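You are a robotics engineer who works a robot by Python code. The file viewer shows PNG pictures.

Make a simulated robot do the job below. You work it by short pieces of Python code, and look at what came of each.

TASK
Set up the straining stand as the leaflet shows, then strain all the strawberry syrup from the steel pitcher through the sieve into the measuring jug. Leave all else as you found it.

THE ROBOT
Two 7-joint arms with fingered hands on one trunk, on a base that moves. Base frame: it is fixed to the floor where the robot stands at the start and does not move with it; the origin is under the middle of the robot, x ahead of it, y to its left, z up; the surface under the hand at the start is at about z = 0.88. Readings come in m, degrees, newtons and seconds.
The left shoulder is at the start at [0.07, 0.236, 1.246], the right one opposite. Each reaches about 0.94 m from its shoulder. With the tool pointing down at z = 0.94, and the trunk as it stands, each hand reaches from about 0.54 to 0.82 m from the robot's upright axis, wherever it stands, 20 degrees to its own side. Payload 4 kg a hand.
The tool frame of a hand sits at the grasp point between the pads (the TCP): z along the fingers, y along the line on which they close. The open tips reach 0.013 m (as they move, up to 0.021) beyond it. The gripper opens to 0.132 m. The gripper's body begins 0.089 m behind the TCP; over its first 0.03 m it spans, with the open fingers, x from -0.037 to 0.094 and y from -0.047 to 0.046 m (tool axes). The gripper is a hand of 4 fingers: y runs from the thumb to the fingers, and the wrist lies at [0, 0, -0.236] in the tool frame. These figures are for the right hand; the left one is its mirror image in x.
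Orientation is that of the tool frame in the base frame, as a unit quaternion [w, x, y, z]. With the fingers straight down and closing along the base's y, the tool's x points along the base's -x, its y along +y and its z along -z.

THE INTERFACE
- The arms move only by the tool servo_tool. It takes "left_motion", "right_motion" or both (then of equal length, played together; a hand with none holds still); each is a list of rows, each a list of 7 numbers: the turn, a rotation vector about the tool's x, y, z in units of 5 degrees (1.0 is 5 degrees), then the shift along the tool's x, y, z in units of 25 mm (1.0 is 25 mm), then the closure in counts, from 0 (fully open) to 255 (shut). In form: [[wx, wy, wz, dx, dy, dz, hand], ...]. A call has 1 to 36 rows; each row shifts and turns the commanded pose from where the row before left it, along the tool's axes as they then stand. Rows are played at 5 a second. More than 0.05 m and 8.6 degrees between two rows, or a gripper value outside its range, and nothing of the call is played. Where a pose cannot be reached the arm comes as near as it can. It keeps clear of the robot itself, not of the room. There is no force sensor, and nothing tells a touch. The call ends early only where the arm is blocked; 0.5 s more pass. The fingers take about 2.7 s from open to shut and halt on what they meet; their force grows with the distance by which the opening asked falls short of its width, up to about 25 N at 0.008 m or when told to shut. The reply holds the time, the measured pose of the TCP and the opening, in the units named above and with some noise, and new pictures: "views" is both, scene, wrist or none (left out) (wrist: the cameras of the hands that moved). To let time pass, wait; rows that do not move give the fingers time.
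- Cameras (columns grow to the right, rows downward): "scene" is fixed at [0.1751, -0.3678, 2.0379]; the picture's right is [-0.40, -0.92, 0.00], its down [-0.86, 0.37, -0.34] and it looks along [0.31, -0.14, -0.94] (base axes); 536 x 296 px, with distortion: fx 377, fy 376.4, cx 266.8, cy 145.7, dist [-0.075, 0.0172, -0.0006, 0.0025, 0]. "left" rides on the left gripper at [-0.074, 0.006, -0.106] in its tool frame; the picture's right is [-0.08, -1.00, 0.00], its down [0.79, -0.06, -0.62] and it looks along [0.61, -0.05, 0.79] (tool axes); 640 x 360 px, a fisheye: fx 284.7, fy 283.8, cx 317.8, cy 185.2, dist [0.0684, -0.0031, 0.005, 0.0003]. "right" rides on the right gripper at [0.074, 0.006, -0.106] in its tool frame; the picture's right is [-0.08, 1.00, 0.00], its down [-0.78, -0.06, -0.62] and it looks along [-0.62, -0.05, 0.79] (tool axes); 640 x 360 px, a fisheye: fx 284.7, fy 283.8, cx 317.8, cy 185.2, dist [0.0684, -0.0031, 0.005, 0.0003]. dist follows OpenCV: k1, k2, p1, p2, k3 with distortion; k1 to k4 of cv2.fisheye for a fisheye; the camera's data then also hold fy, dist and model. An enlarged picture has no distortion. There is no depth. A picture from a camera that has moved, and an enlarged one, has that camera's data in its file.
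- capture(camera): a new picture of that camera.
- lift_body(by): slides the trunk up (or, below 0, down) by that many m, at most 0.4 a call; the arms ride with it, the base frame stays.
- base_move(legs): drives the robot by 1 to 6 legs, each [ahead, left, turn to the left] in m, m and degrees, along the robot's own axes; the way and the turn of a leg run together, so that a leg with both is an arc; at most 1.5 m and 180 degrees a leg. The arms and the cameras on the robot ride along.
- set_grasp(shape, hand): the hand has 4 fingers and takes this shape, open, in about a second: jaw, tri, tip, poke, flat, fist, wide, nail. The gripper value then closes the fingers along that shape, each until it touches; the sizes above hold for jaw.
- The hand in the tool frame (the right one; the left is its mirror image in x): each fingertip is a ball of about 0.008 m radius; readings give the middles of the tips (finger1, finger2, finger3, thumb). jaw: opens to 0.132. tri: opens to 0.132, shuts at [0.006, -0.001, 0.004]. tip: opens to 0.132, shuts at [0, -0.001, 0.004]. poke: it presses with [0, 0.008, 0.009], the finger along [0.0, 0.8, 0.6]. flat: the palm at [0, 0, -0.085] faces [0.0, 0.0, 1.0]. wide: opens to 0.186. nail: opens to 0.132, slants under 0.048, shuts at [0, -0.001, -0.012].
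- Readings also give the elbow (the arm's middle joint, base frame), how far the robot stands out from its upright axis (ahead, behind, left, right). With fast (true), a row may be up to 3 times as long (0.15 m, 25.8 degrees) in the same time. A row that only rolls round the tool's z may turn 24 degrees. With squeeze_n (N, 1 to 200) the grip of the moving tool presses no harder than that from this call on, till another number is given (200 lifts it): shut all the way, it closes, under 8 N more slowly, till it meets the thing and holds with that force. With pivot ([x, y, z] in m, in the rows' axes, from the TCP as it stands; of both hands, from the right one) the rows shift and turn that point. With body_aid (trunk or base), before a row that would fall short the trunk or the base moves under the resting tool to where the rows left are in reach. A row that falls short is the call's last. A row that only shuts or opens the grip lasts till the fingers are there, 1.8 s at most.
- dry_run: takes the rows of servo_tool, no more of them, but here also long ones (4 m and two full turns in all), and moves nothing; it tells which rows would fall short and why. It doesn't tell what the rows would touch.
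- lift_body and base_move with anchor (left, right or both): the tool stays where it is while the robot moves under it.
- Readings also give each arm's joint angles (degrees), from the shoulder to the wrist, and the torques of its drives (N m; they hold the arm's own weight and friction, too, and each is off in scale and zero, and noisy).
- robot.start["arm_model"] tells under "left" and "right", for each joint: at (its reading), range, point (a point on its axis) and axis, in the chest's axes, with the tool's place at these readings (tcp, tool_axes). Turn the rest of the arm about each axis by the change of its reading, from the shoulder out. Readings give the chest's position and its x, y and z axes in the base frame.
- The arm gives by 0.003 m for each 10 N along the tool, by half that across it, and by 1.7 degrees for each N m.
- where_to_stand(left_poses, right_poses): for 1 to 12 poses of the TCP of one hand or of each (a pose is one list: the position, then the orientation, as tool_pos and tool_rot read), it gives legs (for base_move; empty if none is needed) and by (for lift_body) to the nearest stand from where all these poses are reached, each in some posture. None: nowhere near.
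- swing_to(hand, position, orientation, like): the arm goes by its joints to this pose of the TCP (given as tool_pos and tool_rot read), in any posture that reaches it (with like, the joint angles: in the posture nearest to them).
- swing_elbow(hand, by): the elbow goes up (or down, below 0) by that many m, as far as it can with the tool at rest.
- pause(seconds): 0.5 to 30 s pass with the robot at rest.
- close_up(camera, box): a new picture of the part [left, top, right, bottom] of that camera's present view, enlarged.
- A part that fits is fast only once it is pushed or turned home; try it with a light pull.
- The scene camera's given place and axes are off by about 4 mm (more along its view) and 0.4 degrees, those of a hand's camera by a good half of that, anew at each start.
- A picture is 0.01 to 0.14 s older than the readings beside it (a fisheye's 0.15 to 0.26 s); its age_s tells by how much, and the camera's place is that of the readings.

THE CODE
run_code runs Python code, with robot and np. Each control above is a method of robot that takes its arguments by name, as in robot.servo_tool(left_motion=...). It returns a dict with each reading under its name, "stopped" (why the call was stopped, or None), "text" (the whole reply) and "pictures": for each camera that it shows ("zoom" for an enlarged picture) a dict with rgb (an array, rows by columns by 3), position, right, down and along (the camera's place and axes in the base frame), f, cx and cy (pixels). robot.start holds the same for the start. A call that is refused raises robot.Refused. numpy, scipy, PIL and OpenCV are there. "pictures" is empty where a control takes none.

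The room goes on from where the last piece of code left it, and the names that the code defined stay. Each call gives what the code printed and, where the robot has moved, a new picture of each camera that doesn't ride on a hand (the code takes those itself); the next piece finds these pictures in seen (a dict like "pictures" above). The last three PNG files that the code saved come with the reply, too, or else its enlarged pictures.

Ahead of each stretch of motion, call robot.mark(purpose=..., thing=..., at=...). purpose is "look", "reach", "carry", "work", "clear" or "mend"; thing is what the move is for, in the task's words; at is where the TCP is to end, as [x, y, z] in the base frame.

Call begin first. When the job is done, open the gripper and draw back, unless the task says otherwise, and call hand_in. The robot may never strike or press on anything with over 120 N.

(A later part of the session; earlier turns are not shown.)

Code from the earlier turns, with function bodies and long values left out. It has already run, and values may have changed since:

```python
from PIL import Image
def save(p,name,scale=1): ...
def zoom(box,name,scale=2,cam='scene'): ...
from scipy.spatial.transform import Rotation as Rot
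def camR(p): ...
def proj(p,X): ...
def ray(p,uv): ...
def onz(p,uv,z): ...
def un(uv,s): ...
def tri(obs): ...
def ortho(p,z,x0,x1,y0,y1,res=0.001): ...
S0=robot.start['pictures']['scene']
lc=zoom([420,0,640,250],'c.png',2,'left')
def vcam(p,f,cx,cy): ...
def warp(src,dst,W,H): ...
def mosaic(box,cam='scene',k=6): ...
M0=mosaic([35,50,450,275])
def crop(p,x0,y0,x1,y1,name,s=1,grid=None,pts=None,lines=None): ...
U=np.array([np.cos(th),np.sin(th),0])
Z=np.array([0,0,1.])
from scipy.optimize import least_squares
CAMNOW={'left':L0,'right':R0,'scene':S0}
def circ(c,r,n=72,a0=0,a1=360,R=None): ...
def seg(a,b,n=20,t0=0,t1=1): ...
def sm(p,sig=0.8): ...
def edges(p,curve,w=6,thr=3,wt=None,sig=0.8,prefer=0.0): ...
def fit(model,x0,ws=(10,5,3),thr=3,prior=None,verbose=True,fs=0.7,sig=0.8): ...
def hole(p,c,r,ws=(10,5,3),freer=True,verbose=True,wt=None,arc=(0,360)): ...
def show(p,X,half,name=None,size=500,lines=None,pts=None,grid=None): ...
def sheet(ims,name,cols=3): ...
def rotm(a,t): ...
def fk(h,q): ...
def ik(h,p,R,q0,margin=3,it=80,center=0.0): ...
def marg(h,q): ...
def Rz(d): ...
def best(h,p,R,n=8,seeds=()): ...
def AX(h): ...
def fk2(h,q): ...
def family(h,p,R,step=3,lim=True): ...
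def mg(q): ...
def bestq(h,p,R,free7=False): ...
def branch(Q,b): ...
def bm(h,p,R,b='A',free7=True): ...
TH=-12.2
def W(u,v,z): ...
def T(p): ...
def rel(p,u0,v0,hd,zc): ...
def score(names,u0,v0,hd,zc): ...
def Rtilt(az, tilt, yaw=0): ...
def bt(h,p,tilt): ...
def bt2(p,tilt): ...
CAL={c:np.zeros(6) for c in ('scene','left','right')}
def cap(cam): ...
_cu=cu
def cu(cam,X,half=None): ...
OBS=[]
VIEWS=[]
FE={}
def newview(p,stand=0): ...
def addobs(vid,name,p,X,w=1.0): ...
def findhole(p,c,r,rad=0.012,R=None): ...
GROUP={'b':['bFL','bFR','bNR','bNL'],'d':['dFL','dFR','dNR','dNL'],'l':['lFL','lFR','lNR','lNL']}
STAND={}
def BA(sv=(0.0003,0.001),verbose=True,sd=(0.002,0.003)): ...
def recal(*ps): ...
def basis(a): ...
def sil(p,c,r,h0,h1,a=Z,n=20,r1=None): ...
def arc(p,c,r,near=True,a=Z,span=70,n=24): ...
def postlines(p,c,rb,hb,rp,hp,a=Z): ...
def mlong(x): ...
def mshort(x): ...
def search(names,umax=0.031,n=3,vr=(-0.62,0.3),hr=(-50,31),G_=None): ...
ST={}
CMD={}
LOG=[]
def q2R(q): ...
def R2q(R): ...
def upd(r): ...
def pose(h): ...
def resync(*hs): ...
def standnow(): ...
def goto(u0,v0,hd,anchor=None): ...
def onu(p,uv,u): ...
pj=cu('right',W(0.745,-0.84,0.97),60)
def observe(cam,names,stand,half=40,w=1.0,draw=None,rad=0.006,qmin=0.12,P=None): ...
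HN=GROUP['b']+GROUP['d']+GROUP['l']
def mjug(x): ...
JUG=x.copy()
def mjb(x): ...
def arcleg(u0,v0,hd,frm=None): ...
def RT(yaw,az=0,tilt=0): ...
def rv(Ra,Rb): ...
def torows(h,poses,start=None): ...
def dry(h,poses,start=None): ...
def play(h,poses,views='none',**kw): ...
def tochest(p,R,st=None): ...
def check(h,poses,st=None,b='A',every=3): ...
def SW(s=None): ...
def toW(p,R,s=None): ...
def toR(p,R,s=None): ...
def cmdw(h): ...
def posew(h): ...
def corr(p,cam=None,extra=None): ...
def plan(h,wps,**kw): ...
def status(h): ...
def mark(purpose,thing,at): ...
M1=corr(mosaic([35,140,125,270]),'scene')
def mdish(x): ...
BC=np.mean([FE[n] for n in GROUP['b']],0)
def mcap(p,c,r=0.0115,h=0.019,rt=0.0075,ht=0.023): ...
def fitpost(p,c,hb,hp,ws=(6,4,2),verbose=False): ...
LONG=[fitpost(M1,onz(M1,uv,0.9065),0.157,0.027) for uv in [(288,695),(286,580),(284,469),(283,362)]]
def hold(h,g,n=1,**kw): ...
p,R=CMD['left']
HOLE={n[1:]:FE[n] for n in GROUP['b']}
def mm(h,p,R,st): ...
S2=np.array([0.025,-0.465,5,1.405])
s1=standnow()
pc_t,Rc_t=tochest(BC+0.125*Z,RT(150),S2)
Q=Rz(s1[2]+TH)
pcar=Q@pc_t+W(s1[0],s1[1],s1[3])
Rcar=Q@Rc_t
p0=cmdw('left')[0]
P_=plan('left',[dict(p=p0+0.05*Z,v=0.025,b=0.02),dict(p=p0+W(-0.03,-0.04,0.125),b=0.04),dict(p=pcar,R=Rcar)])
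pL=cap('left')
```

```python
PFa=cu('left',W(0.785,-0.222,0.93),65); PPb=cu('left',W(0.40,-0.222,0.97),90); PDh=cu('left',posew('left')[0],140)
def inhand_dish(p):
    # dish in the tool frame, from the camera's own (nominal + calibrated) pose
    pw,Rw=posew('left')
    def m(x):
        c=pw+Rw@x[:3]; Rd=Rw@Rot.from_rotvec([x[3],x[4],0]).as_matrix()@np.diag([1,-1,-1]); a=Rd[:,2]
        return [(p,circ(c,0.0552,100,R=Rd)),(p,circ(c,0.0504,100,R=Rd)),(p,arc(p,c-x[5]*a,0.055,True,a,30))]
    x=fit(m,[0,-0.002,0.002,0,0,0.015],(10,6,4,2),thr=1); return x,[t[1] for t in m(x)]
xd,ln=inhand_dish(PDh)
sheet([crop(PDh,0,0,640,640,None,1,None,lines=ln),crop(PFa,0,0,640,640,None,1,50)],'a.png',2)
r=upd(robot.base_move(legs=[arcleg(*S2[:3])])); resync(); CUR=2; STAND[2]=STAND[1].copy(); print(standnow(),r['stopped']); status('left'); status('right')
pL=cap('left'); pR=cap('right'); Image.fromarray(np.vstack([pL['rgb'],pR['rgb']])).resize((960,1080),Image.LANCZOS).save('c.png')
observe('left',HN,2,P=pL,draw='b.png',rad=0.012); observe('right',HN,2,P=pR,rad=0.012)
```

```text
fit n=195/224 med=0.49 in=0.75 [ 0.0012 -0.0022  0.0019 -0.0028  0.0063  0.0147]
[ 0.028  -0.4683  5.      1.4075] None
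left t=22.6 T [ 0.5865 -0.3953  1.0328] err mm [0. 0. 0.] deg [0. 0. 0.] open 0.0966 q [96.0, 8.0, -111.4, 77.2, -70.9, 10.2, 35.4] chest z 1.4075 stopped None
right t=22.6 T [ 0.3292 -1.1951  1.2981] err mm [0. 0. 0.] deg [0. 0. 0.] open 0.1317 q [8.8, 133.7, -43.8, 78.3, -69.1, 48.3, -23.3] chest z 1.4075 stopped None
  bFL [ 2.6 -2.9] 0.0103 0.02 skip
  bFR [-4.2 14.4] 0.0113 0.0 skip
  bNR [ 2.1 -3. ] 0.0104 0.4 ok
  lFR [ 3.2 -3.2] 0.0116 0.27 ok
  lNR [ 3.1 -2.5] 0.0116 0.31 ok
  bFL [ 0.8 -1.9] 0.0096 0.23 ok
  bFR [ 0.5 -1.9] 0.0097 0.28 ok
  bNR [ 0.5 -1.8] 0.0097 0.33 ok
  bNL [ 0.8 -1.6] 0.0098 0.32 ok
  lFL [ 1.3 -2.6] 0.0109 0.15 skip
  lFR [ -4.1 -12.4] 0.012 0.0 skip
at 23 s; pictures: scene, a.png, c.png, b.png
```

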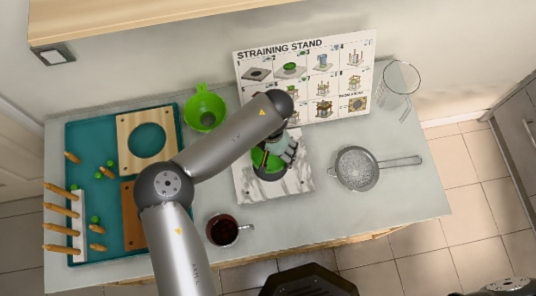

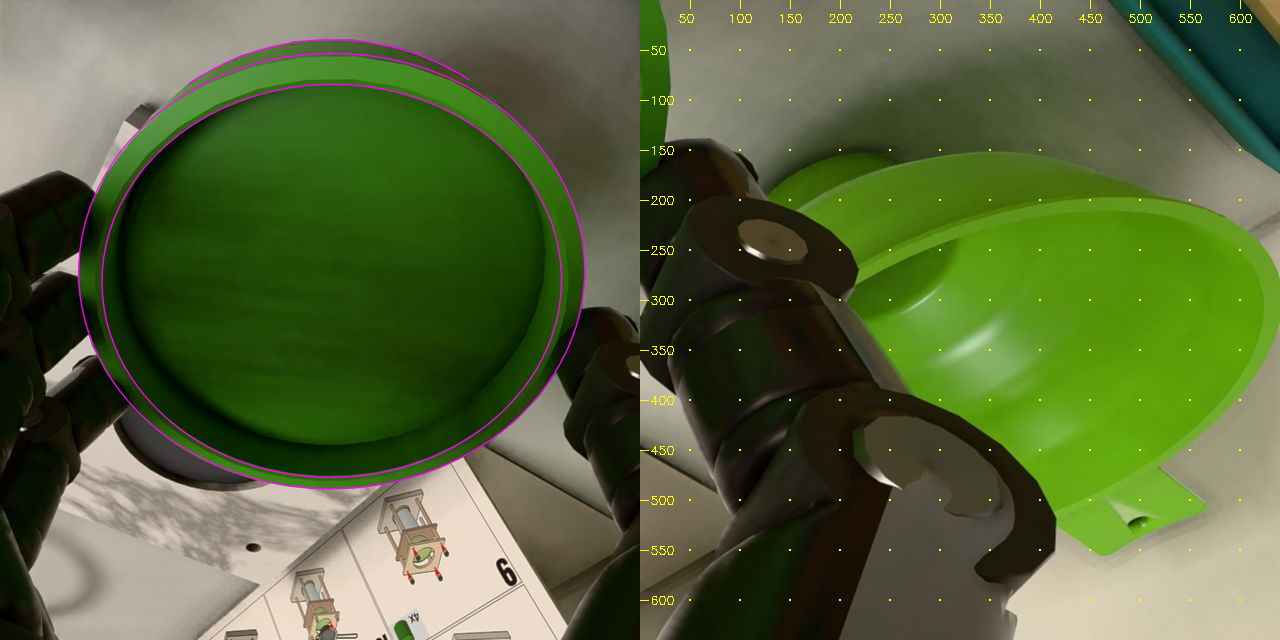

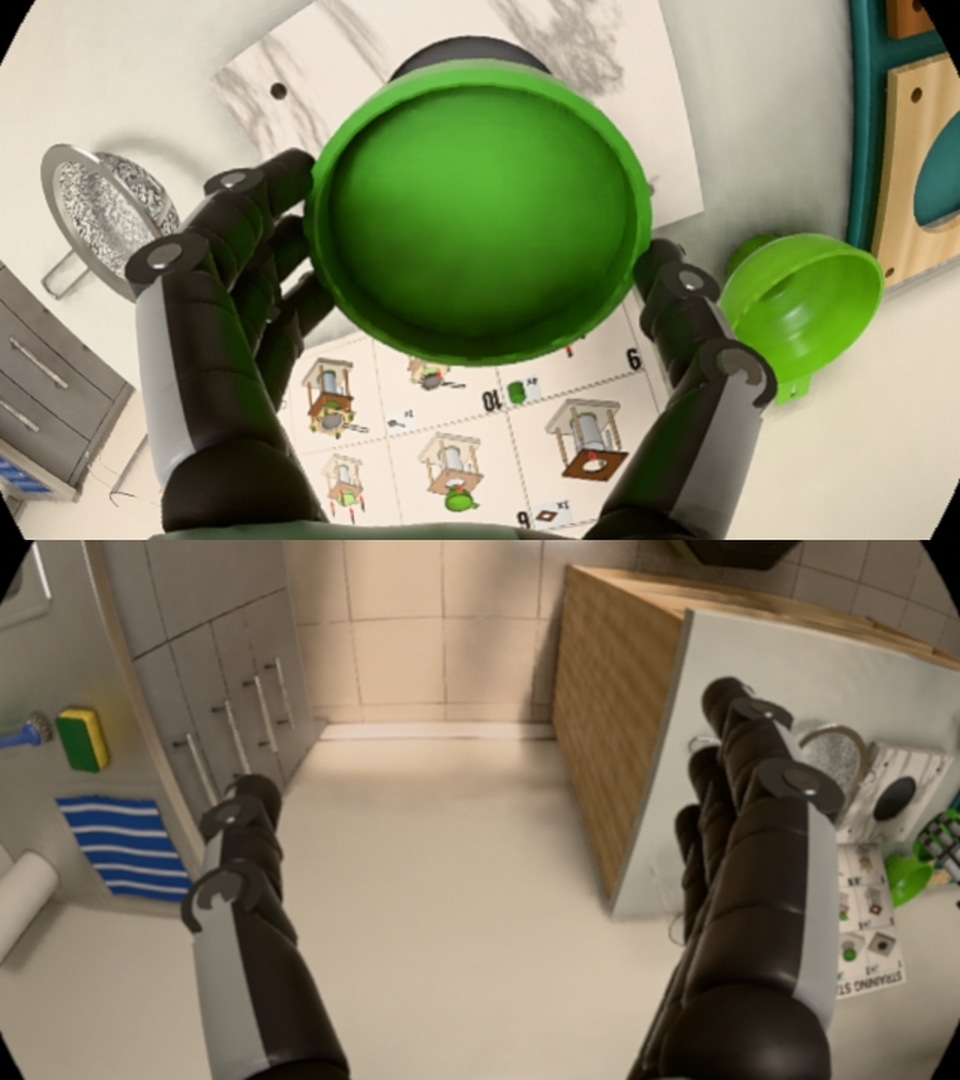

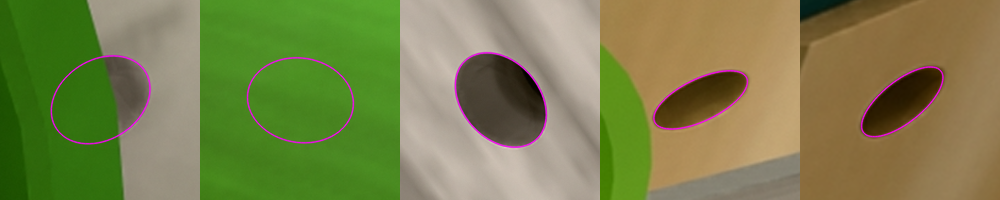

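```python
BA(sv=(0.0006,0.0015),sd=(0.004,0.005))
recal(M0,M1,S0,pL,pR)
BC=np.mean([FE[n] for n in GROUP['b']],0); print('BC',T(BC))
pd=cu('left',posew('left')[0]+0.01*Z,150); xd,ln=inhand_dish(pd)
pr=cu('left',BC+W(-0.04,0.02,0),75)
x=fit(lambda x:[(pr,arc(pr,np.array([x[0],x[1],BC[2]]),0.0562,True,span=55,n=50))],BC[:2],(12,6,3)); print('recess seen',T(np.r_[x,0]-BC)*1000)
prr=cu('right',BC,30)
sheet([crop(pd,0,0,640,640,None,1,None,lines=ln+[circ(BC,0.0562)]),crop(pr,0,0,640,640,None,1,None,lines=[circ(BC,0.0562)]),crop(prr,0,0,640,640,None,1,None,lines=[circ(BC,0.0562)]),crop(lc,380,370,560,520,None,3.5,lines=[circ(BC,0.0562),circ(BC-0.004*Z,0.0562)])],'a.png',2)
```

```text
cost 28.3 nobs 96
scene [-1.98 -0.88  3.73  4.35 -4.17 -7.22] +- [1.53 1.82 1.92 1.51 1.27 1.38]
left [ 1.88  0.3  -1.9   0.54  3.02 -1.3 ] +- [0.47 1.01 1.25 1.02 1.07 1.17]
right [-0.37  0.62  4.02 -0.48 -1.7   0.32] +- [1.12 1.17 1.63 1.55 1.48 1.46]
res mm rms 0.059 worst [(1, 'lNR', 0.21), (4, 'dFL', 0.18), (1, 'lNL', 0.16), (1, 'dFL', 0.16)]
view rms [0.14 0.29 0.19 0.42 0.58 0.63] stands {1: array([-2.49,  0.18, -1.49]), 2: array([-2.54,  2.15,  1.15])}
bFL [ 0.6678 -0.3098  0.9082] [0.85 0.83 1.59]
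bNR [ 0.5186 -0.4804  0.9082] [0.96 0.91 1.59]
dNL [0.4305 0.0544 0.9101] [0.7  0.67 1.58]
lNL [0.6646 0.0558 0.91  ] [0.75 0.71 1.58]
pattern 0.1699 0.15
BC [ 0.5932 -0.3951  0.9082]
  fit n=198/224 med=0.51 in=0.76 [ 0.001  -0.0036  0.0023 -0.0029  0.0137  0.0156]
  fit n=47/50 med=0.27 in=0.96 [ 0.4966 -0.512 ]
recess seen [   0.3543   -0.3417 -908.1986]
at 23 s; pictures: a.png
```

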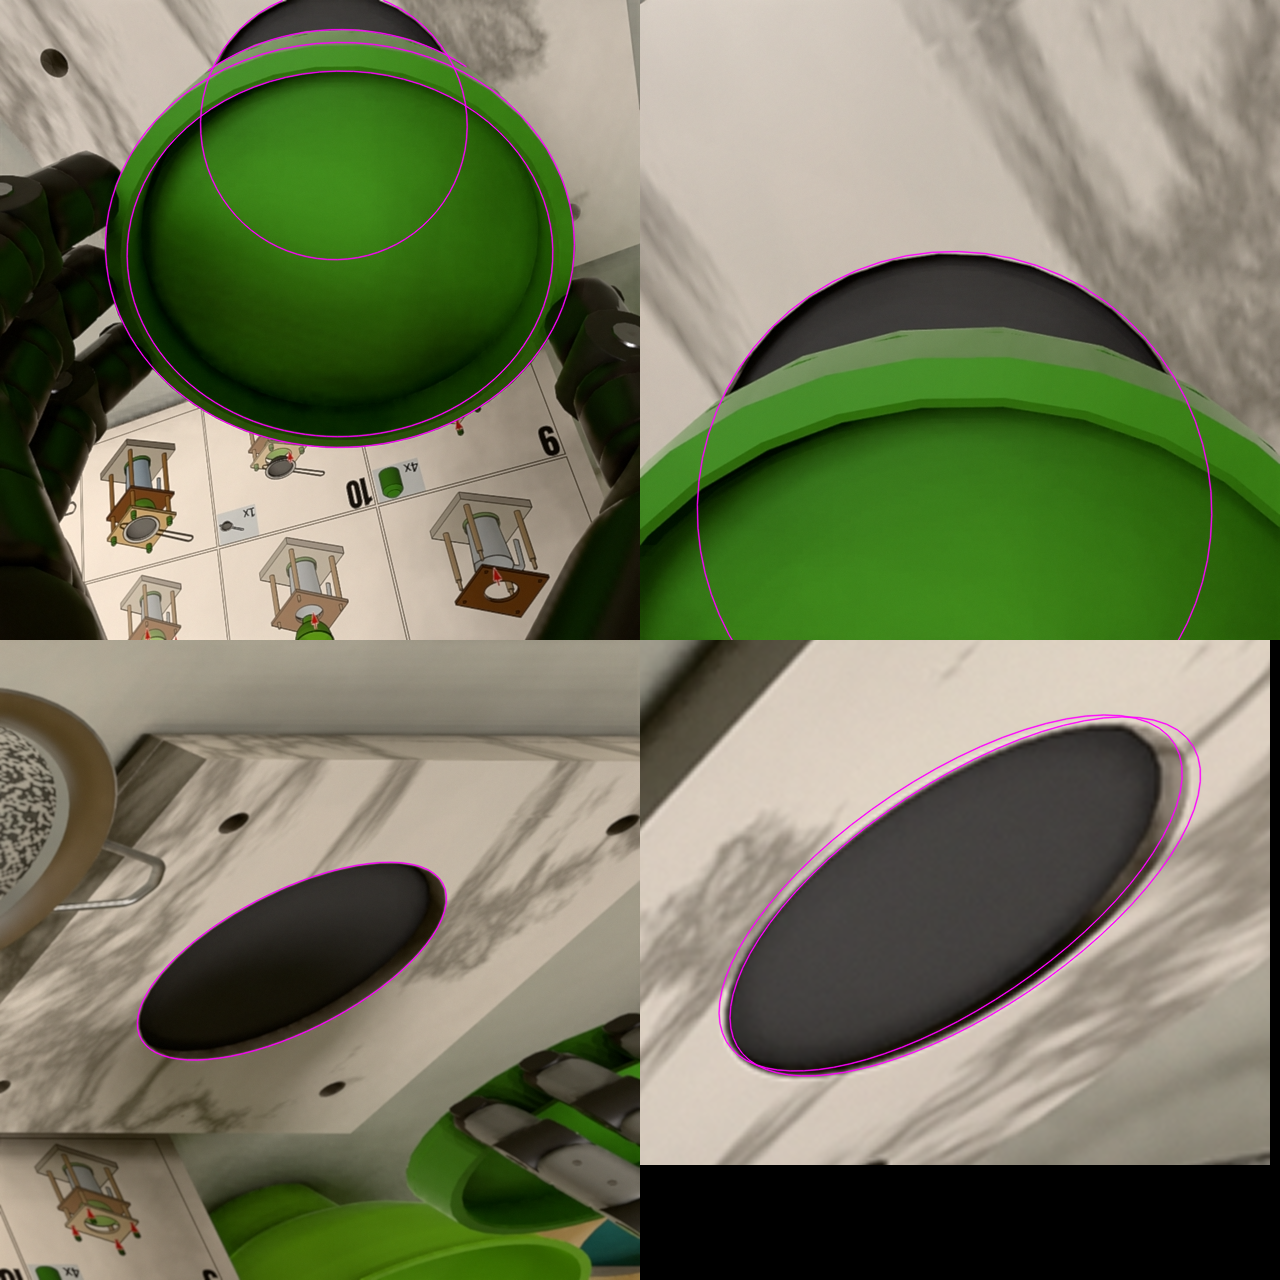

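```python
pw,Rw=posew('left'); dc=pw+Rw@xd[:3]; tg=np.r_[x,BC[2]]
d=tg+(0.0155+0.008)*Z-dc; print(T(d))
mark('carry','green dish',pw+d-0.012*Z)
play('left',plan('left',[dict(d=d,v=0.03)]))
pL=cap('left'); pR=cap('right')
pd=cu('left',posew('left')[0]+0.01*Z,150); xd,ln=inhand_dish(pd)
v_=observe('left',GROUP['b'],2,P=pL)
pw,Rw=posew('left'); dc=pw+Rw@xd[:3]; print('dish - BC',T(dc-BC)*1000)
pr=cu('left',BC+W(-0.04,0.02,0),95); prr=cu('right',BC,30)
sheet([crop(pd,0,0,640,640,None,1,None,lines=ln+[circ(BC,0.0562)]),crop(pr,0,0,640,640,None,1,None),crop(prr,0,0,640,640,None,1,None)],'a.png',2)
```

```text
[ 0.0046 -0.005  -0.0988]
left t=24.9 T [ 0.592  -0.3952  0.9349] err mm [1.1 2.9 0.9] deg [-0.02 -0.11  0.  ] open 0.0966 q [85.8, 3.6, -115.9, 66.4, -63.9, 6.2, 30.7] chest z 1.4069 stopped None
  fit n=191/224 med=0.43 in=0.83 [ 0.     -0.0016  0.0038 -0.0042  0.0131  0.0156]
  bFL [-0.6  2.4] 0.0103 0.04 skip
  bFR [-0.2  2.6] 0.0104 0.33 ok
  bNR [0.1 2.3] 0.0104 0.42 ok
dish - BC [-0.4014  1.3244 22.8701]
at 25 s; pictures: scene, a.png
```

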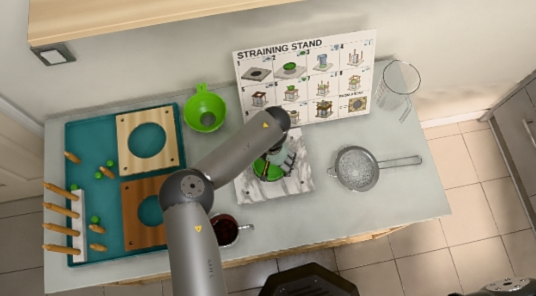

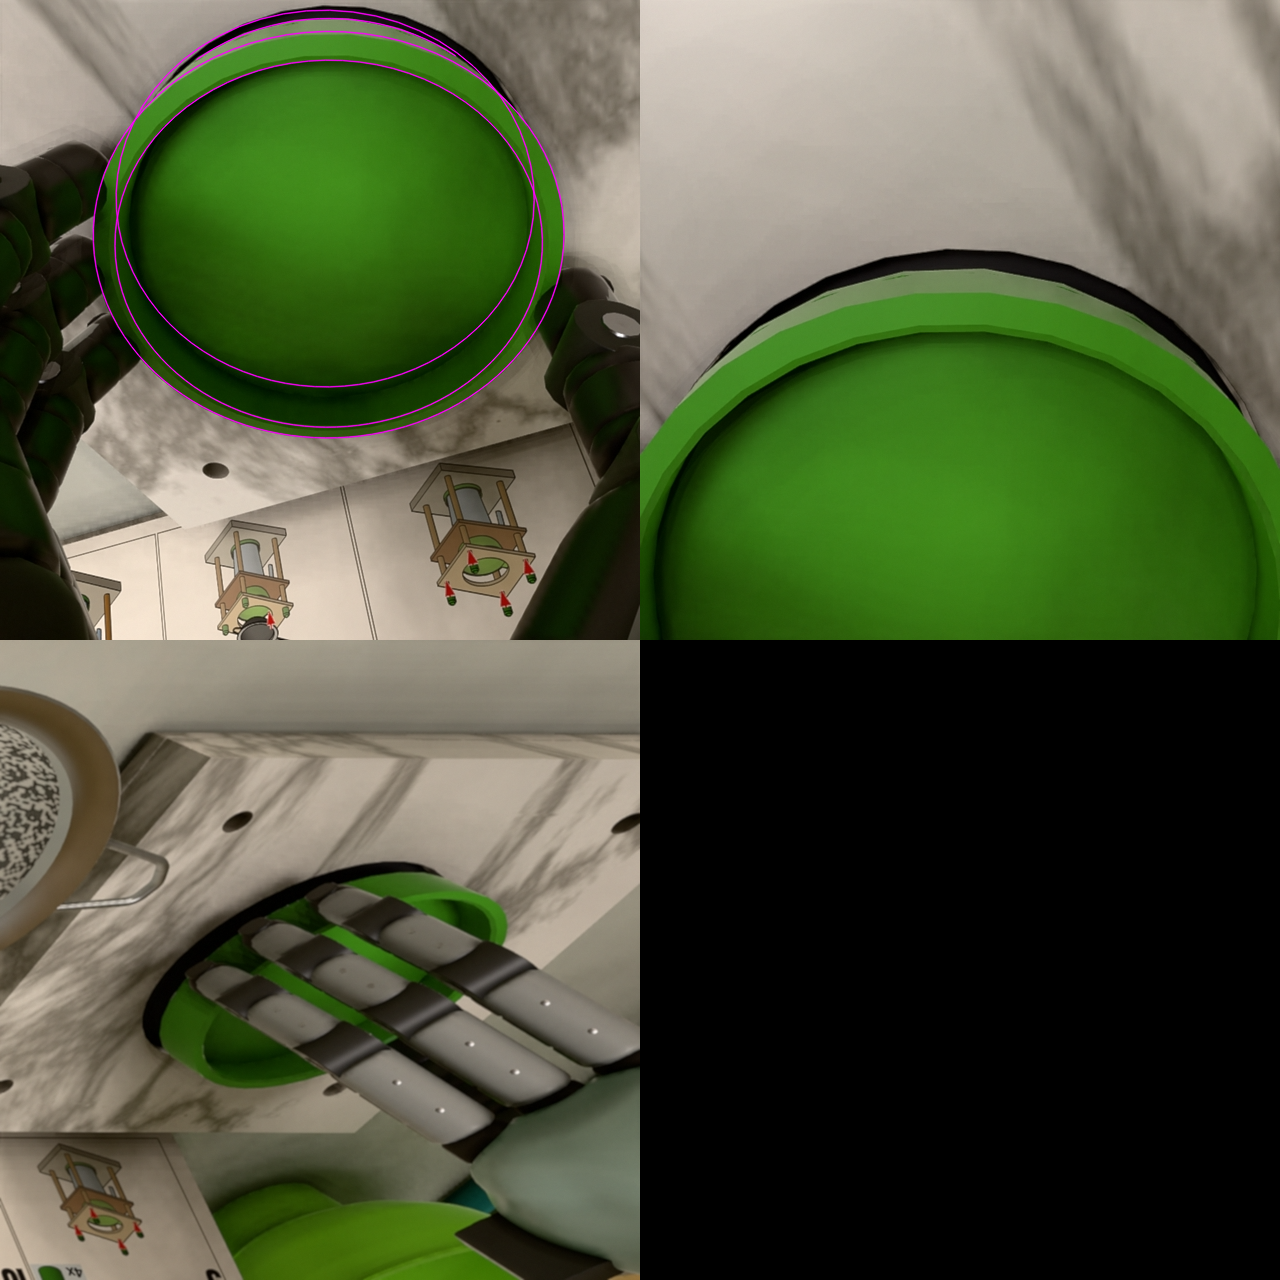

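```python
for k,v in enumerate(VIEWS):
    if v['cam']=='scene': continue
    h=v['cam']; best_=None
    for L in LOG:
        if h+'_tool_pos' not in L: continue
        p=np.array(L[h+'_tool_pos']); R=q2R(L[h+'_tool_rot']); m=R.T@(v['p']-p); e=np.linalg.norm(m-[-0.074 if h=='left' else 0.074,0.006,-0.106])
        if e<0.01: print(k,h,'t',L['time'],(m*1000).round(2),np.degrees(Rot.from_matrix(R.T@v['R'].T).as_rotvec()).round(2))
print([ (L['time'],L['right_tool_pos']) for L in LOG])
```

```text
1 left t 0.0 [ -74.18    6.51 -105.18] [-28.78  31.19 -90.63]
1 left t 3.0 [ -74.58    6.01 -105.19] [-28.78  31.19 -90.63]
2 right t 0.0 [  74.32    6.66 -104.24] [-28.9  -31.31  90.53]
3 right t 3.0 [  74.03    5.67 -107.44] [-28.89 -31.15  90.54]
4 left t 5.3 [ -75.52    7.   -106.08] [-28.92  31.31 -90.45]
5 left t 11.3 [ -72.96    5.06 -105.27] [-28.9   31.36 -90.66]
6 left t 19.1 [ -73.15    6.18 -106.08] [-28.87  31.24 -90.68]
7 left t 22.6 [ -72.52    4.72 -105.94] [-28.92  31.26 -90.55]
8 right t 22.6 [  74.38    6.84 -105.56] [-28.89 -31.41  90.77]
8 right t 24.9 [  72.65    5.01 -105.94] [-28.87 -31.23  90.83]
9 left t 24.9 [ -73.43    6.56 -104.38] [-28.99  31.16 -90.67]
[(0.0, [0.241, -0.7495, 1.1392]), (3.0, [0.2408, -0.7506, 1.2972]), (5.3, [-0.2286, -0.7791, 1.3004]), (11.3, [-0.2302, -0.7808, 1.2989]), (12.8, [-0.2302, -0.7808, 1.2989]), (15.2, [-0.23, -0.7809, 1.2989]), (19.1, [-0.2298, -0.7808, 1.299]), (22.6, [0.0719, -1.2377, 1.2981]), (24.9, [0.0706, -1.2359, 1.2979])]
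at 25 s; pictures: none, as the robot has not moved
```

```python
MOUNT={'left':(np.array([-0.0738,0.006,-0.1056]),Rot.from_rotvec(np.radians([-28.89,31.25,-90.61])).as_matrix()),'right':(np.array([0.0738,0.006,-0.1056]),Rot.from_rotvec(np.radians([-28.89,-31.25,90.61])).as_matrix())}
def toolof(p):
    """tool pose in the world from a (calibrated, localised) hand picture"""
    h=p['cam']; d=CAL[h]; Rc=camR(p).T; Rn=Rc@Rot.from_rotvec(d[3:]).as_matrix().T; pn=p['position']-Rn@d[:3]
    Rt=Rn@MOUNT[h][1].T; return pn-Rt@MOUNT[h][0],Rt
EXTRA={'left':np.zeros(6),'right':np.zeros(6),'scene':np.zeros(6)}
def cap(cam):
    EXTRA[cam]=np.zeros(6); p=corr(robot.capture(camera=cam)['pictures'][cam],cam); CAMNOW[cam]=p; return p
def cu(cam,X,half=None):
    p=_cu(cam,X,half); p['extra']=EXTRA[cam].copy(); return corr(p,cam)
def localize(P,vid,sv=(0.0012,0.002),verbose=True):
    ob=[o for o in OBS if o[0]==vid]; cam=P['cam']
    def res(e):
        q=dict(P); corr(q,cam,e); R=camR(q); r=[]
        for _,n,d,w in ob:
            c=R@(FE[n]-q['position']); dist=np.linalg.norm(c); r+=list(np.cross(c/dist,d)/(0.0004+0.0001/dist)*w)
        return np.r_[r,e[:3]/sv[0],e[3:]/sv[1]]
    s=least_squares(res,np.zeros(6),x_scale=1e-3); EXTRA[cam]=s.x; P['extra']=s.x.copy(); corr(P)
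    if verbose: print(' loc',cam,len(ob),(s.x*1000).round(1),'cost',round(2*s.cost,1))
    return P
p,R=cmdw('left'); tgt=p+W(0.0006,0.0009,-0.0115)
mark('carry','green dish',tgt)
play('left',plan('left',[dict(d=W(0.0006,0.0009,-0.003),v=0.005,b=0.001),dict(p=tgt,v=0.004)]))
pL=cap('left'); pR=cap('right'); prr=cu('right',BC,30); pr=cu('left',BC+W(-0.04,0.02,0),95)
sheet([crop(pr,0,0,640,640,None,1,None),crop(prr,0,0,640,640,None,1,None,lines=[circ(BC+0.0115*Z,0.055)])],'a.png',2)
```

```text
left t=26.4 T [ 0.5918 -0.3955  0.9243] err mm [0.4 1.7 1.8] deg [ 0.1  -0.13  0.  ] open 0.0965 q [84.7, 3.1, -116.4, 64.9, -63.1, 6.0, 30.0] chest z 1.4069 stopped None
at 26 s; pictures: scene, a.png
```

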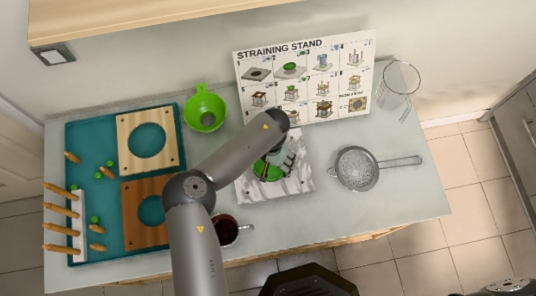

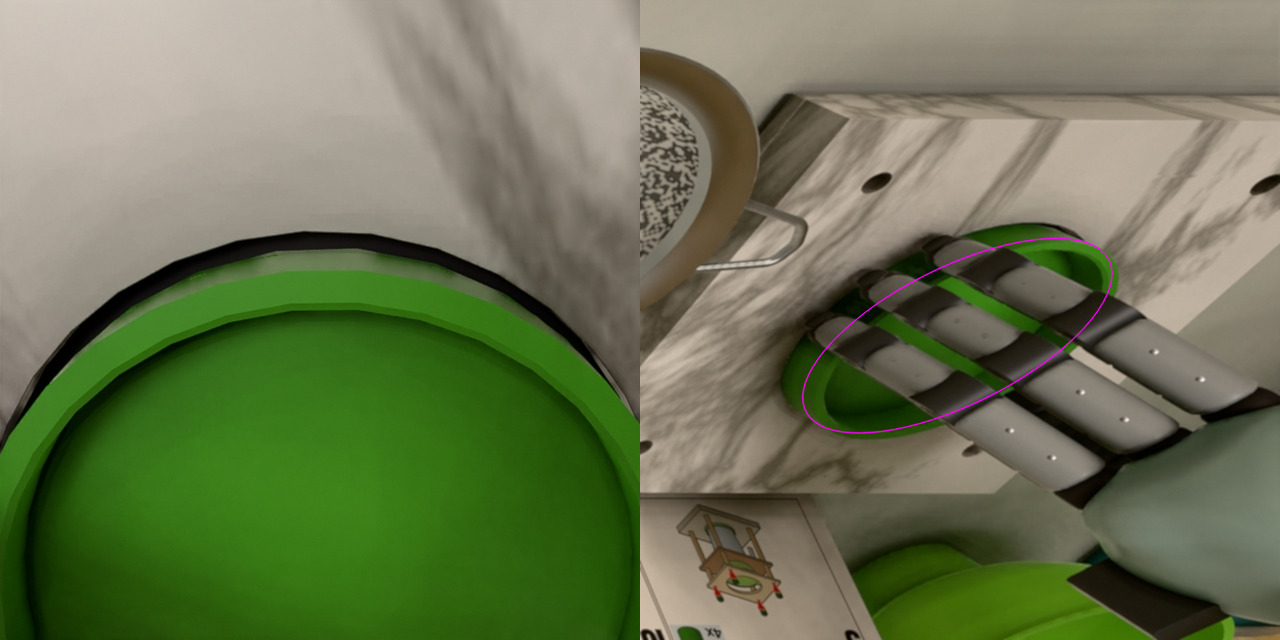

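```python
v_=observe('left',GROUP['b'],2,P=pL); localize(pL,v_)
v_=observe('right',GROUP['b'],2,P=pR,half=25); localize(pR,v_)
pd=cu('left',BC+0.01*Z,150); prr=cu('right',BC,27); pr=cu('left',BC+W(-0.04,0.02,0),95)
def dishw(pics,c0):
    def m(x):
        Rd=Rot.from_rotvec([x[3],x[4],0]).as_matrix(); c=np.array(x[:3])
        return [(p,circ(c,r,100,R=Rd)) for p in pics for r in (0.0552,0.0506)]
    x=fit(m,[*c0,0,0],(8,5,3,2),thr=1); print('dish top - BC',T(x[:3]-BC)*1000,'tilt',np.degrees(T(np.r_[x[3:],0])).round(2)); return x,[t[1] for t in m(x)][:2]
x,ln=dishw([pd],BC+0.012*Z)
sheet([crop(pd,0,0,640,640,None,1,None,lines=ln+[circ(BC,0.0562)]),crop(prr,0,0,640,640,None,1,None,lines=ln+[circ(BC,0.0562)])],'a.png',2)
```

```text
bFL [-3.2  1.6] 0.0102 0.24 ok
  bFR [-3.2  4.1] 0.0102 0.33 ok
  bNR [-0.9  3.8] 0.0103 0.42 ok
 loc left 3 [-1.5  2.4 -0.2 -1.2 -1.   0.5] cost 6.4
  bFL [-0.1  1.2] 0.0095 0.1 skip
  bFR [-0.3  1.5] 0.0101 0.36 ok
  bNR [-0.3  1.5] 0.0101 0.39 ok
  bNL [-0.6  0.7] 0.01 0.39 ok
 loc right 3 [-0.4  0.   0.2  0.1 -0.6  0.5] cost 0.9
  fit n=160/200 med=0.55 in=0.75 [ 0.4979 -0.5118  0.9217 -0.0188 -0.0226]
dish top - BC [ 1.5883  0.1471 13.4897] tilt [-0.78 -1.49  0.  ]
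at 26 s; pictures: a.png
```

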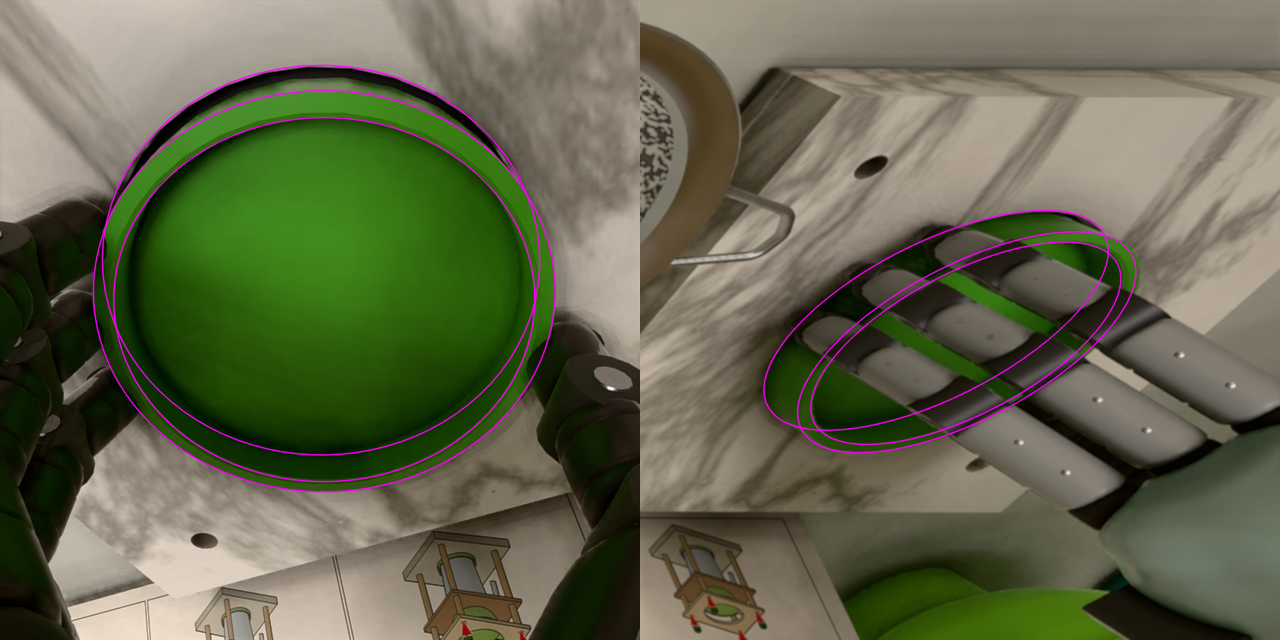

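```python
play('left',plan('left',[dict(d=W(-0.0021,0.0005,0),v=0.0012,b=0.0003),dict(d=W(0,0,-0.0012),v=0.0012)]))
pL=cap('left'); v_=observe('left',GROUP['b'],2,P=pL); localize(pL,v_)
pd=cu('left',BC+0.01*Z,150); prr=cu('right',BC,27)
x,ln=dishw([pd],BC+0.012*Z)
sheet([crop(pd,0,0,640,640,None,1,None,lines=ln+[circ(BC,0.0562)]),crop(prr,0,0,640,640,None,1,None)],'a.png',2)
```

```text
left t=27.5 T [ 0.591  -0.3954  0.9236] err mm [1.6 1.3 2.3] deg [-0.02 -0.11  0.  ] open 0.0965 q [84.6, 3.3, -116.4, 65.3, -63.1, 5.7, 30.2] chest z 1.4069 stopped None
  bFL [-1.9  0.7] 0.0103 0.25 ok
  bFR [-1.4  1.8] 0.0103 0.33 ok
  bNR [-0.4  1.4] 0.0104 0.42 ok
 loc left 3 [-0.6  1.1  0.  -0.7 -0.5  2. ] cost 2.5
  fit n=161/200 med=0.48 in=0.73 [ 0.4966 -0.5106  0.9193 -0.0179 -0.0134]
dish top - BC [ 0.0682  1.0074 11.146 ] tilt [-0.84 -0.97  0.  ]
at 28 s; pictures: scene, a.png
```

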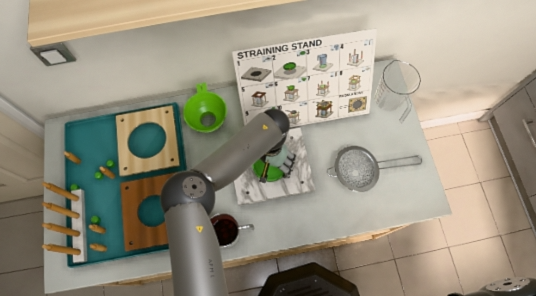

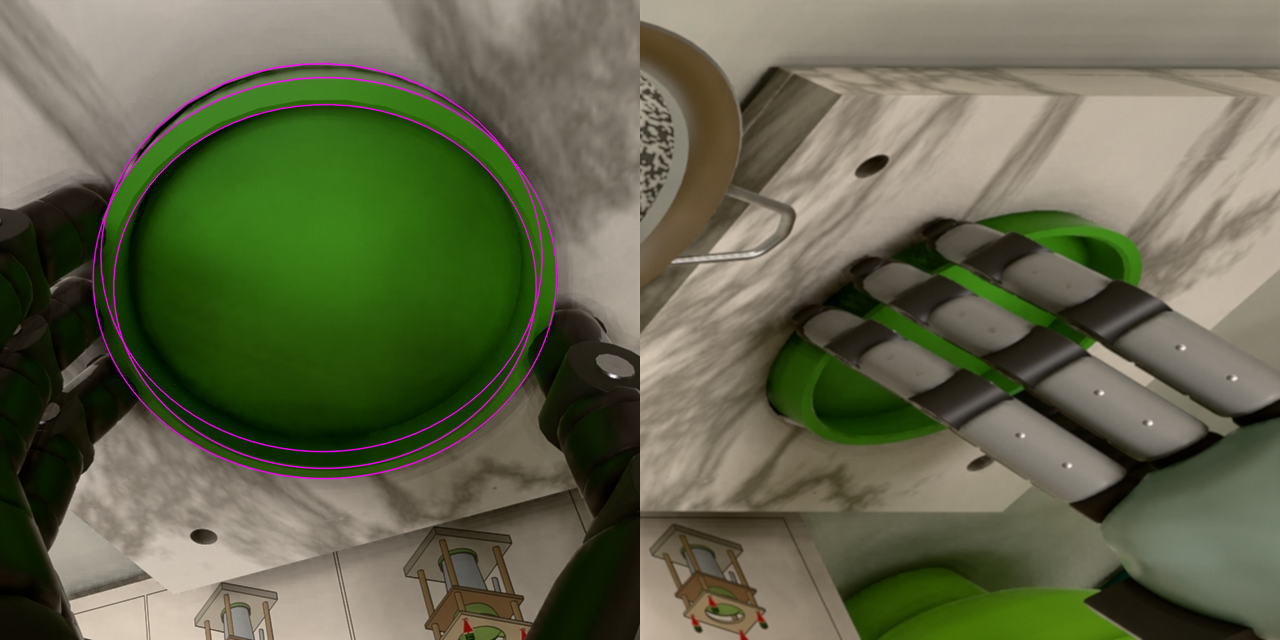

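```python
p,R=cmdw('left'); wait=W(0.50,-0.02,1.13)
mark('clear','green dish',wait)
P_=[(CMD['left'][0],CMD['left'][1],8)]+plan('left',[dict(d=0.06*Z,v=0.025,b=0.03),dict(p=W(0.56,-0.28,1.07),g=60),dict(p=wait,R=RT(150,330,8),g=150)],g0=8); dry('left',P_)
play('left',P_); print(ST['left_fingertips'])
Md=corr(mosaic([225,135,314,190]),'scene')
x,ln=dishw([Md],BC+0.011*Z); DISHC=x[:3].copy()
crop(Md,100,0,450,330,'a.png',2.5,lines=ln)
for st in [standnow()]:
  for tilt in (0,6,10):
    print(tilt,'pick',[round(mm('right',JUG[:3]+dz*Z,RT(y,0,tilt),st)[0]) for y in (0,180) for dz in (-0.02,0.05)],'put',[round(mm('right',BC+dz*Z,RT(y-90,-90,tilt),st)[0]) for y in (0,180) for dz in (0.13,0.17)])
```

```text
every row is in reach
left t=32.4 T [ 0.5004 -0.0177  1.1311] err mm [0.4 2.3 1.1] deg [ 0.15  0.1  -0.01] open 0.0552 q [118.2, 66.7, -121.0, 102.9, -74.8, 9.5, 0.0] chest z 1.4085 stopped None
[[-0.0233, 0.0369, 0.0051], [0.0004, 0.037, 0.0051], [0.0224, 0.0371, 0.0049], [-0.0006, -0.0359, 0.003]]
  fit n=177/200 med=0.28 in=0.97 [ 0.4961 -0.5112  0.9159 -0.0019 -0.008 ]
dish top - BC [-0.3038  0.341   7.6799] tilt [-0.01 -0.47  0.  ]
0 pick [2, 5, 2, 5] put [9, 7, 20, 20]
6 pick [22, 18, 18, 16] put [8, 6, 14, 14]
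10 pick [25, 22, 20, 20] put [8, 6, 10, 10]
at 32 s; pictures: scene, a.png
```

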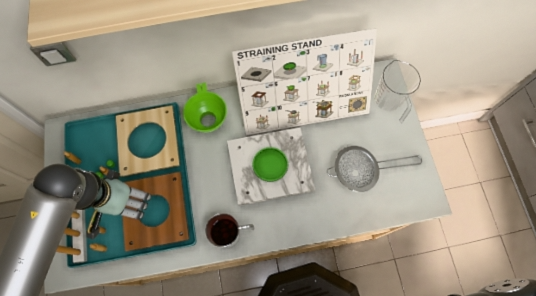

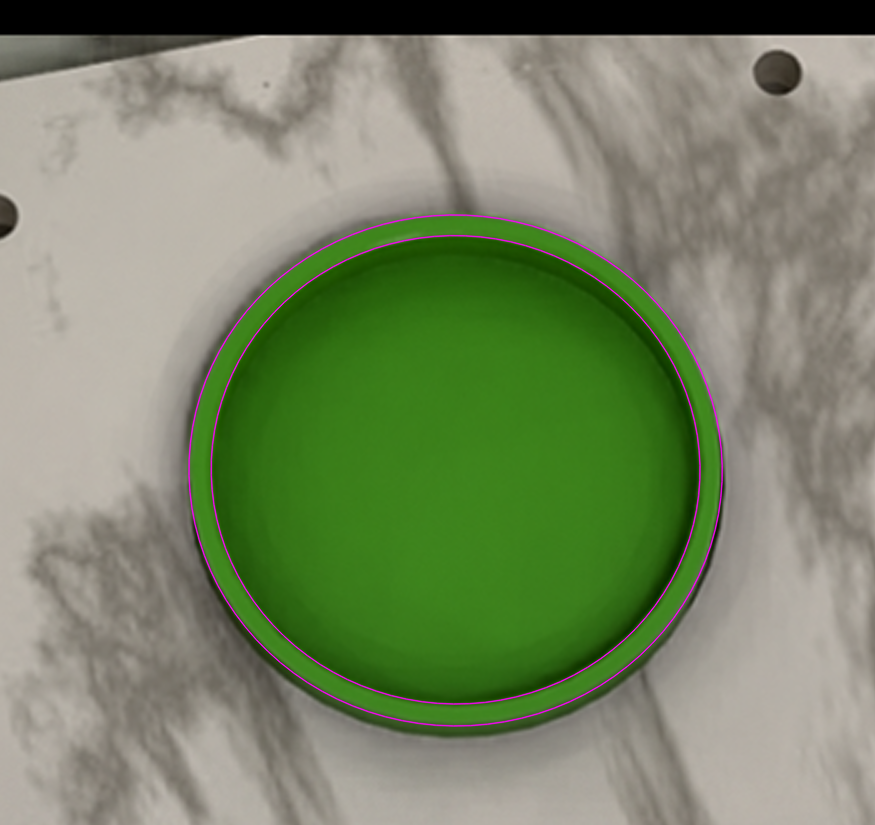

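```python
recal(M0,pj); pj['stand']=0
x=fit(mjug,JUG,(6,4,3)); JUG=x.copy(); print(T(JUG[:3]))
def armw(h,q,st=None):
    s=standnow() if st is None else st; p,R,P,A=fk2(h,q); Q=Rz(s[2]+TH); o=W(s[0],s[1],s[3]); return Q@p+o,Q@R,P@Q.T+o
def shelfgap(P):
    t=np.array([T(p) for p in np.vstack([P[3:],(P[3]+P[4])/2])]); du=np.maximum(0.69-t[:,0],0); dz=np.maximum(1.51-t[:,2],0)+np.maximum(t[:,2]-1.53,0); dv=np.maximum(t[:,1]-0.01,0)
    return (np.sqrt(du**2+dz**2+dv**2)-0.062).min()
RJ=RT(180,0,6); hov=JUG[:3]-0.075*RJ[:,2]
m,qj=mm('right',hov,RJ,standnow()); print(m,qj.round(0))
q0=np.array(ST['right_joint angles'])
for t in np.linspace(0,1,9):
    p,R,P=armw('right',q0+(qj-q0)*t); print(T(p).round(3),T(R[:,2]).round(2),'wrist',T(P[4]).round(2),'gap %.3f'%shelfgap(P))
P_=plan('right',[dict(p=W(0.62,-0.92,1.13),R=RT(150,0,6)),dict(p=hov,R=RJ)]); print(len(P_)); dry('right',P_)
```

```text
fit n=157/160 med=0.25 in=1.00 [ 0.5607 -0.9772  1.0288  0.0583]
[ 0.7546 -0.8367  1.0288]
16.5 [ 104.   34. -128.   50.  -67.   26. -156.]
[ 0.329 -1.193  1.299] [ 0.  0. -1.] wrist [ 0.35 -1.14  1.59] gap 0.286
[ 0.305 -1.196  1.198] [ 0.06  0.16 -0.99] wrist [ 0.31 -1.19  1.49] gap 0.318
[ 0.318 -1.163  1.096] [ 0.08  0.3  -0.95] wrist [ 0.32 -1.21  1.39] gap 0.331
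[ 0.362 -1.104  1.012] [ 0.06  0.42 -0.91] wrist [ 0.36 -1.19  1.3 ] gap 0.327
[ 0.425 -1.033  0.96 ] [ 0.01  0.48 -0.88] wrist [ 0.43 -1.14  1.24] gap 0.307
[ 0.5   -0.963  0.942] [-0.05  0.46 -0.88] wrist [ 0.52 -1.06  1.23] gap 0.268
[ 0.58  -0.905  0.958] [-0.07  0.37 -0.92] wrist [ 0.6  -0.98  1.25] gap 0.209
[ 0.664 -0.864  1.011] [-0.03  0.21 -0.98] wrist [ 0.66 -0.89  1.32] gap 0.133
[ 0.747 -0.837  1.103] [ 0.1  -0.   -0.99] wrist [ 0.7  -0.81  1.41] gap 0.041
26
right hand would fall short: row 25, 26 (row 25: joint 1, 2 at its end (1 is at the shoulder); short by 0.005 m and 1.0 degrees; another posture of the arm reaches the last pose; with body_aid the robot looks for a place from which the rows are in reach)
at 32 s; pictures: scene
```

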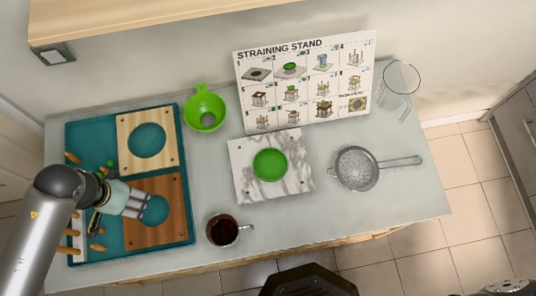

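```python
st=standnow(); p0=posew('right')[0]; res=[]
for u in (0.5,0.56,0.62):
  for v in (-0.85,-0.92,-1.0):
    for z in (1.08,1.12,1.18):
      for tilt,az in ((6,0),(20,0),(20,90),(30,45)):
        R=RT(170,az,tilt); Q=branch(family('right',*tochest(W(u,v,z),R,st),step=6),'A')
        for qq in Q:
            if mg(qq).min()<6: continue
            F=[armw('right',q0+(qq-q0)*t,st) for t in np.linspace(0,1,9)]
            dip=z-min(f[0][2] for f in F); res.append((dip,u,v,z,tilt,az,qq.round(0),min(shelfgap(f[2]) for f in F)))
res.sort(key=lambda t:t[0])
for r_ in res[:8]: print(r_)
for key in [(6,0),(20,0),(20,90)]: print(key,[r_ for r_ in res if r_[4:6]==key][:2])
```

```text
(np.float64(0.014751791030345407), 0.62, -0.92, 1.12, 30, 45, array([  54.,   80.,  -49.,   86.,  -71.,   11., -160.]), np.float64(0.15460940312558033))
(np.float64(0.02566077109197784), 0.62, -0.85, 1.08, 30, 45, array([  70.,   80.,  -76.,   96.,  -57.,    8., -148.]), np.float64(0.18012380042060988))
(np.float64(0.0302033660245713), 0.62, -0.85, 1.12, 30, 45, array([  61.,   79.,  -58.,   97.,  -66.,    7., -148.]), np.float64(0.15615634707114373))
(np.float64(0.041585857873290166), 0.62, -0.92, 1.08, 20, 0, array([  82.,   77.,  -86.,   96.,  -68.,  -10., -148.]), np.float64(0.1561164859431221))
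(np.float64(0.04256790640701391), 0.62, -1.0, 1.08, 30, 45, array([ 101.,   80., -115.,   72.,  -55.,   27., -166.]), np.float64(0.17646940526965324))
(np.float64(0.046091443088378536), 0.62, -0.92, 1.12, 20, 0, array([  75.,   77.,  -70.,   97.,  -77.,  -11., -148.]), np.float64(0.13375281321600024))
(np.float64(0.0569329281115476), 0.62, -0.85, 1.08, 20, 0, array([  88.,   72.,  -94.,  103.,  -69.,  -13., -136.]), np.float64(0.15153294199249429))
(np.float64(0.06322614910710622), 0.56, -0.85, 1.08, 20, 90, array([ 116.,   69., -132.,   91.,  -64.,   27., -142.]), np.float64(0.13481956134021986))
(6, 0) [(np.float64(0.06916258660577457), 0.56, -0.92, 1.08, 6, 0, array([ 116.,   73., -127.,   97.,  -73.,    3., -142.]), np.float64(0.14029528644102915)), (np.float64(0.07135612884139553), 0.62, -0.92, 1.08, 6, 0, array([ 102.,   65., -111.,   82.,  -75.,    4., -148.]), np.float64(0.095476698345978))]
(20, 0) [(np.float64(0.041585857873290166), 0.62, -0.92, 1.08, 20, 0, array([  82.,   77.,  -86.,   96.,  -68.,  -10., -148.]), np.float64(0.1561164859431221)), (np.float64(0.046091443088378536), 0.62, -0.92, 1.12, 20, 0, array([  75.,   77.,  -70.,   97.,  -77.,  -11., -148.]), np.float64(0.13375281321600024))]
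(20, 90) [(np.float64(0.06322614910710622), 0.56, -0.85, 1.08, 20, 90, array([ 116.,   69., -132.,   91.,  -64.,   27., -142.]), np.float64(0.13481956134021986)), (np.float64(0.06720657483437309), 0.56, -0.92, 1.08, 20, 90, array([ 118.,   70., -136.,   80.,  -67.,   32., -154.]), np.float64(0.13123472239278086))]
at 32 s; pictures: none, as the robot has not moved
```

```python
RJ=RT(180,0,6); grasp=JUG[:3]-0.010*Z; hov=grasp+0.06*Z-0.004*U
RJ2=RT(90,-90,6); put=np.r_[DISHC[:2],1.05]
way=[dict(p=W(0.47,-1.07,1.20),R=RT(85,60,28),b=0.08),dict(p=W(0.62,-0.92,1.12),R=RT(150,45,28),b=0.08),dict(p=hov,R=RJ)]
P_=plan('right',way); print(len(P_)); dry('right',P_)
P2=plan('right',way+[dict(p=grasp,b=0),dict(d=0.05*Z),dict(p=W(0.56,-0.66,1.13),R=RT(135,-45,6)),dict(p=put+0.04*Z,R=RJ2),dict(p=put)]); print(len(P2)); dry('right',P2)
for a in P_[::2]:
    p,R=toW(*a[:2]); Q=family('right',*tochest(p,R,st),step=4); Q=Q[(Q[:,5]>-60)&(Q[:,2]<0)&(Q[:,0]>-10)]
    print(T(p).round(3),len(Q),Q[[0,-1]].round(0).tolist() if len(Q) else None)
```

```text
27
right hand would fall short: row 26, 27 (row 26: joint 1, 2 at its end (1 is at the shoulder); short by 0.011 m and 2.0 degrees; another posture of the arm reaches the last pose; with body_aid the robot looks for a place from which the rows are in reach)
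44
right hand would fall short: row 21, 22, 23, 24, 30, 31, 32, 33, 34, 35, 36 (row 21: joint 1, 2 at its end (1 is at the shoulder); short by 0.013 m and 3.0 degrees; another posture of the arm reaches the last pose; with body_aid the robot looks for a place from which the rows are in reach)
[ 0.334 -1.189  1.295] 10 [[14.0, 127.0, -37.0, 74.0, -82.0, 40.0, -32.0], [-5.0, 146.0, -61.0, 87.0, -20.0, 59.0, 4.0]]
[ 0.357 -1.169  1.279] 11 [[21.0, 123.0, -36.0, 78.0, -81.0, 37.0, -40.0], [-5.0, 146.0, -62.0, 90.0, -9.0, 57.0, 0.0]]
[ 0.382 -1.147  1.262] 13 [[24.0, 122.0, -39.0, 82.0, -75.0, 39.0, -48.0], [-9.0, 146.0, -66.0, 92.0, 12.0, 56.0, 0.0]]
[ 0.407 -1.126  1.244] 13 [[28.0, 118.0, -38.0, 82.0, -75.0, 39.0, -60.0], [-8.0, 143.0, -63.0, 92.0, 12.0, 55.0, -12.0]]
[ 0.432 -1.103  1.227] 14 [[35.0, 109.0, -37.0, 79.0, -83.0, 34.0, -76.0], [-7.0, 139.0, -59.0, 91.0, 12.0, 56.0, -24.0]]
[ 0.459 -1.079  1.209] 14 [[33.0, 105.0, -34.0, 78.0, -81.0, 35.0, -88.0], [-9.0, 135.0, -55.0, 90.0, 12.0, 56.0, -36.0]]
[ 0.489 -1.051  1.191] 12 [[31.0, 99.0, -29.0, 78.0, -82.0, 31.0, -100.0], [-8.0, 130.0, -45.0, 90.0, -2.0, 54.0, -56.0]]
[ 0.521 -1.019  1.173] 10 [[17.0, 97.0, -17.0, 81.0, -77.0, 29.0, -108.0], [-10.0, 127.0, -36.0, 92.0, -10.0, 49.0, -72.0]]
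[ 0.554 -0.986  1.155] 6 [[36.0, 86.0, -26.0, 82.0, -83.0, 17.0, -120.0], [-9.0, 116.0, -20.0, 92.0, -34.0, 40.0, -96.0]]
[ 0.588 -0.953  1.138] 2 [[69.0, 84.0, -64.0, 85.0, -75.0, 15.0, -128.0], [128.0, 84.0, -130.0, 87.0, -66.0, 21.0, -124.0]]
[ 0.629 -0.918  1.119] 4 [[70.0, 75.0, -63.0, 81.0, -77.0, 8.0, -140.0], [128.0, 72.0, -141.0, 86.0, -54.0, 23.0, -128.0]]
[ 0.676 -0.884  1.102] 6 [[78.0, 62.0, -71.0, 69.0, -81.0, 1.0, -152.0], [120.0, 57.0, -143.0, 79.0, -48.0, 26.0, -132.0]]
[ 0.726 -0.852  1.087] 7 [[88.0, 45.0, -87.0, 50.0, -82.0, 0.0, -164.0], [111.0, 40.0, -142.0, 64.0, -51.0, 30.0, -140.0]]
[ 0.751 -0.837  1.079] 8 [[90.0, 34.0, -96.0, 36.0, -81.0, 4.0, -172.0], [107.0, 31.0, -145.0, 54.0, -52.0, 34.0, -144.0]]
at 32 s; pictures: scene
```

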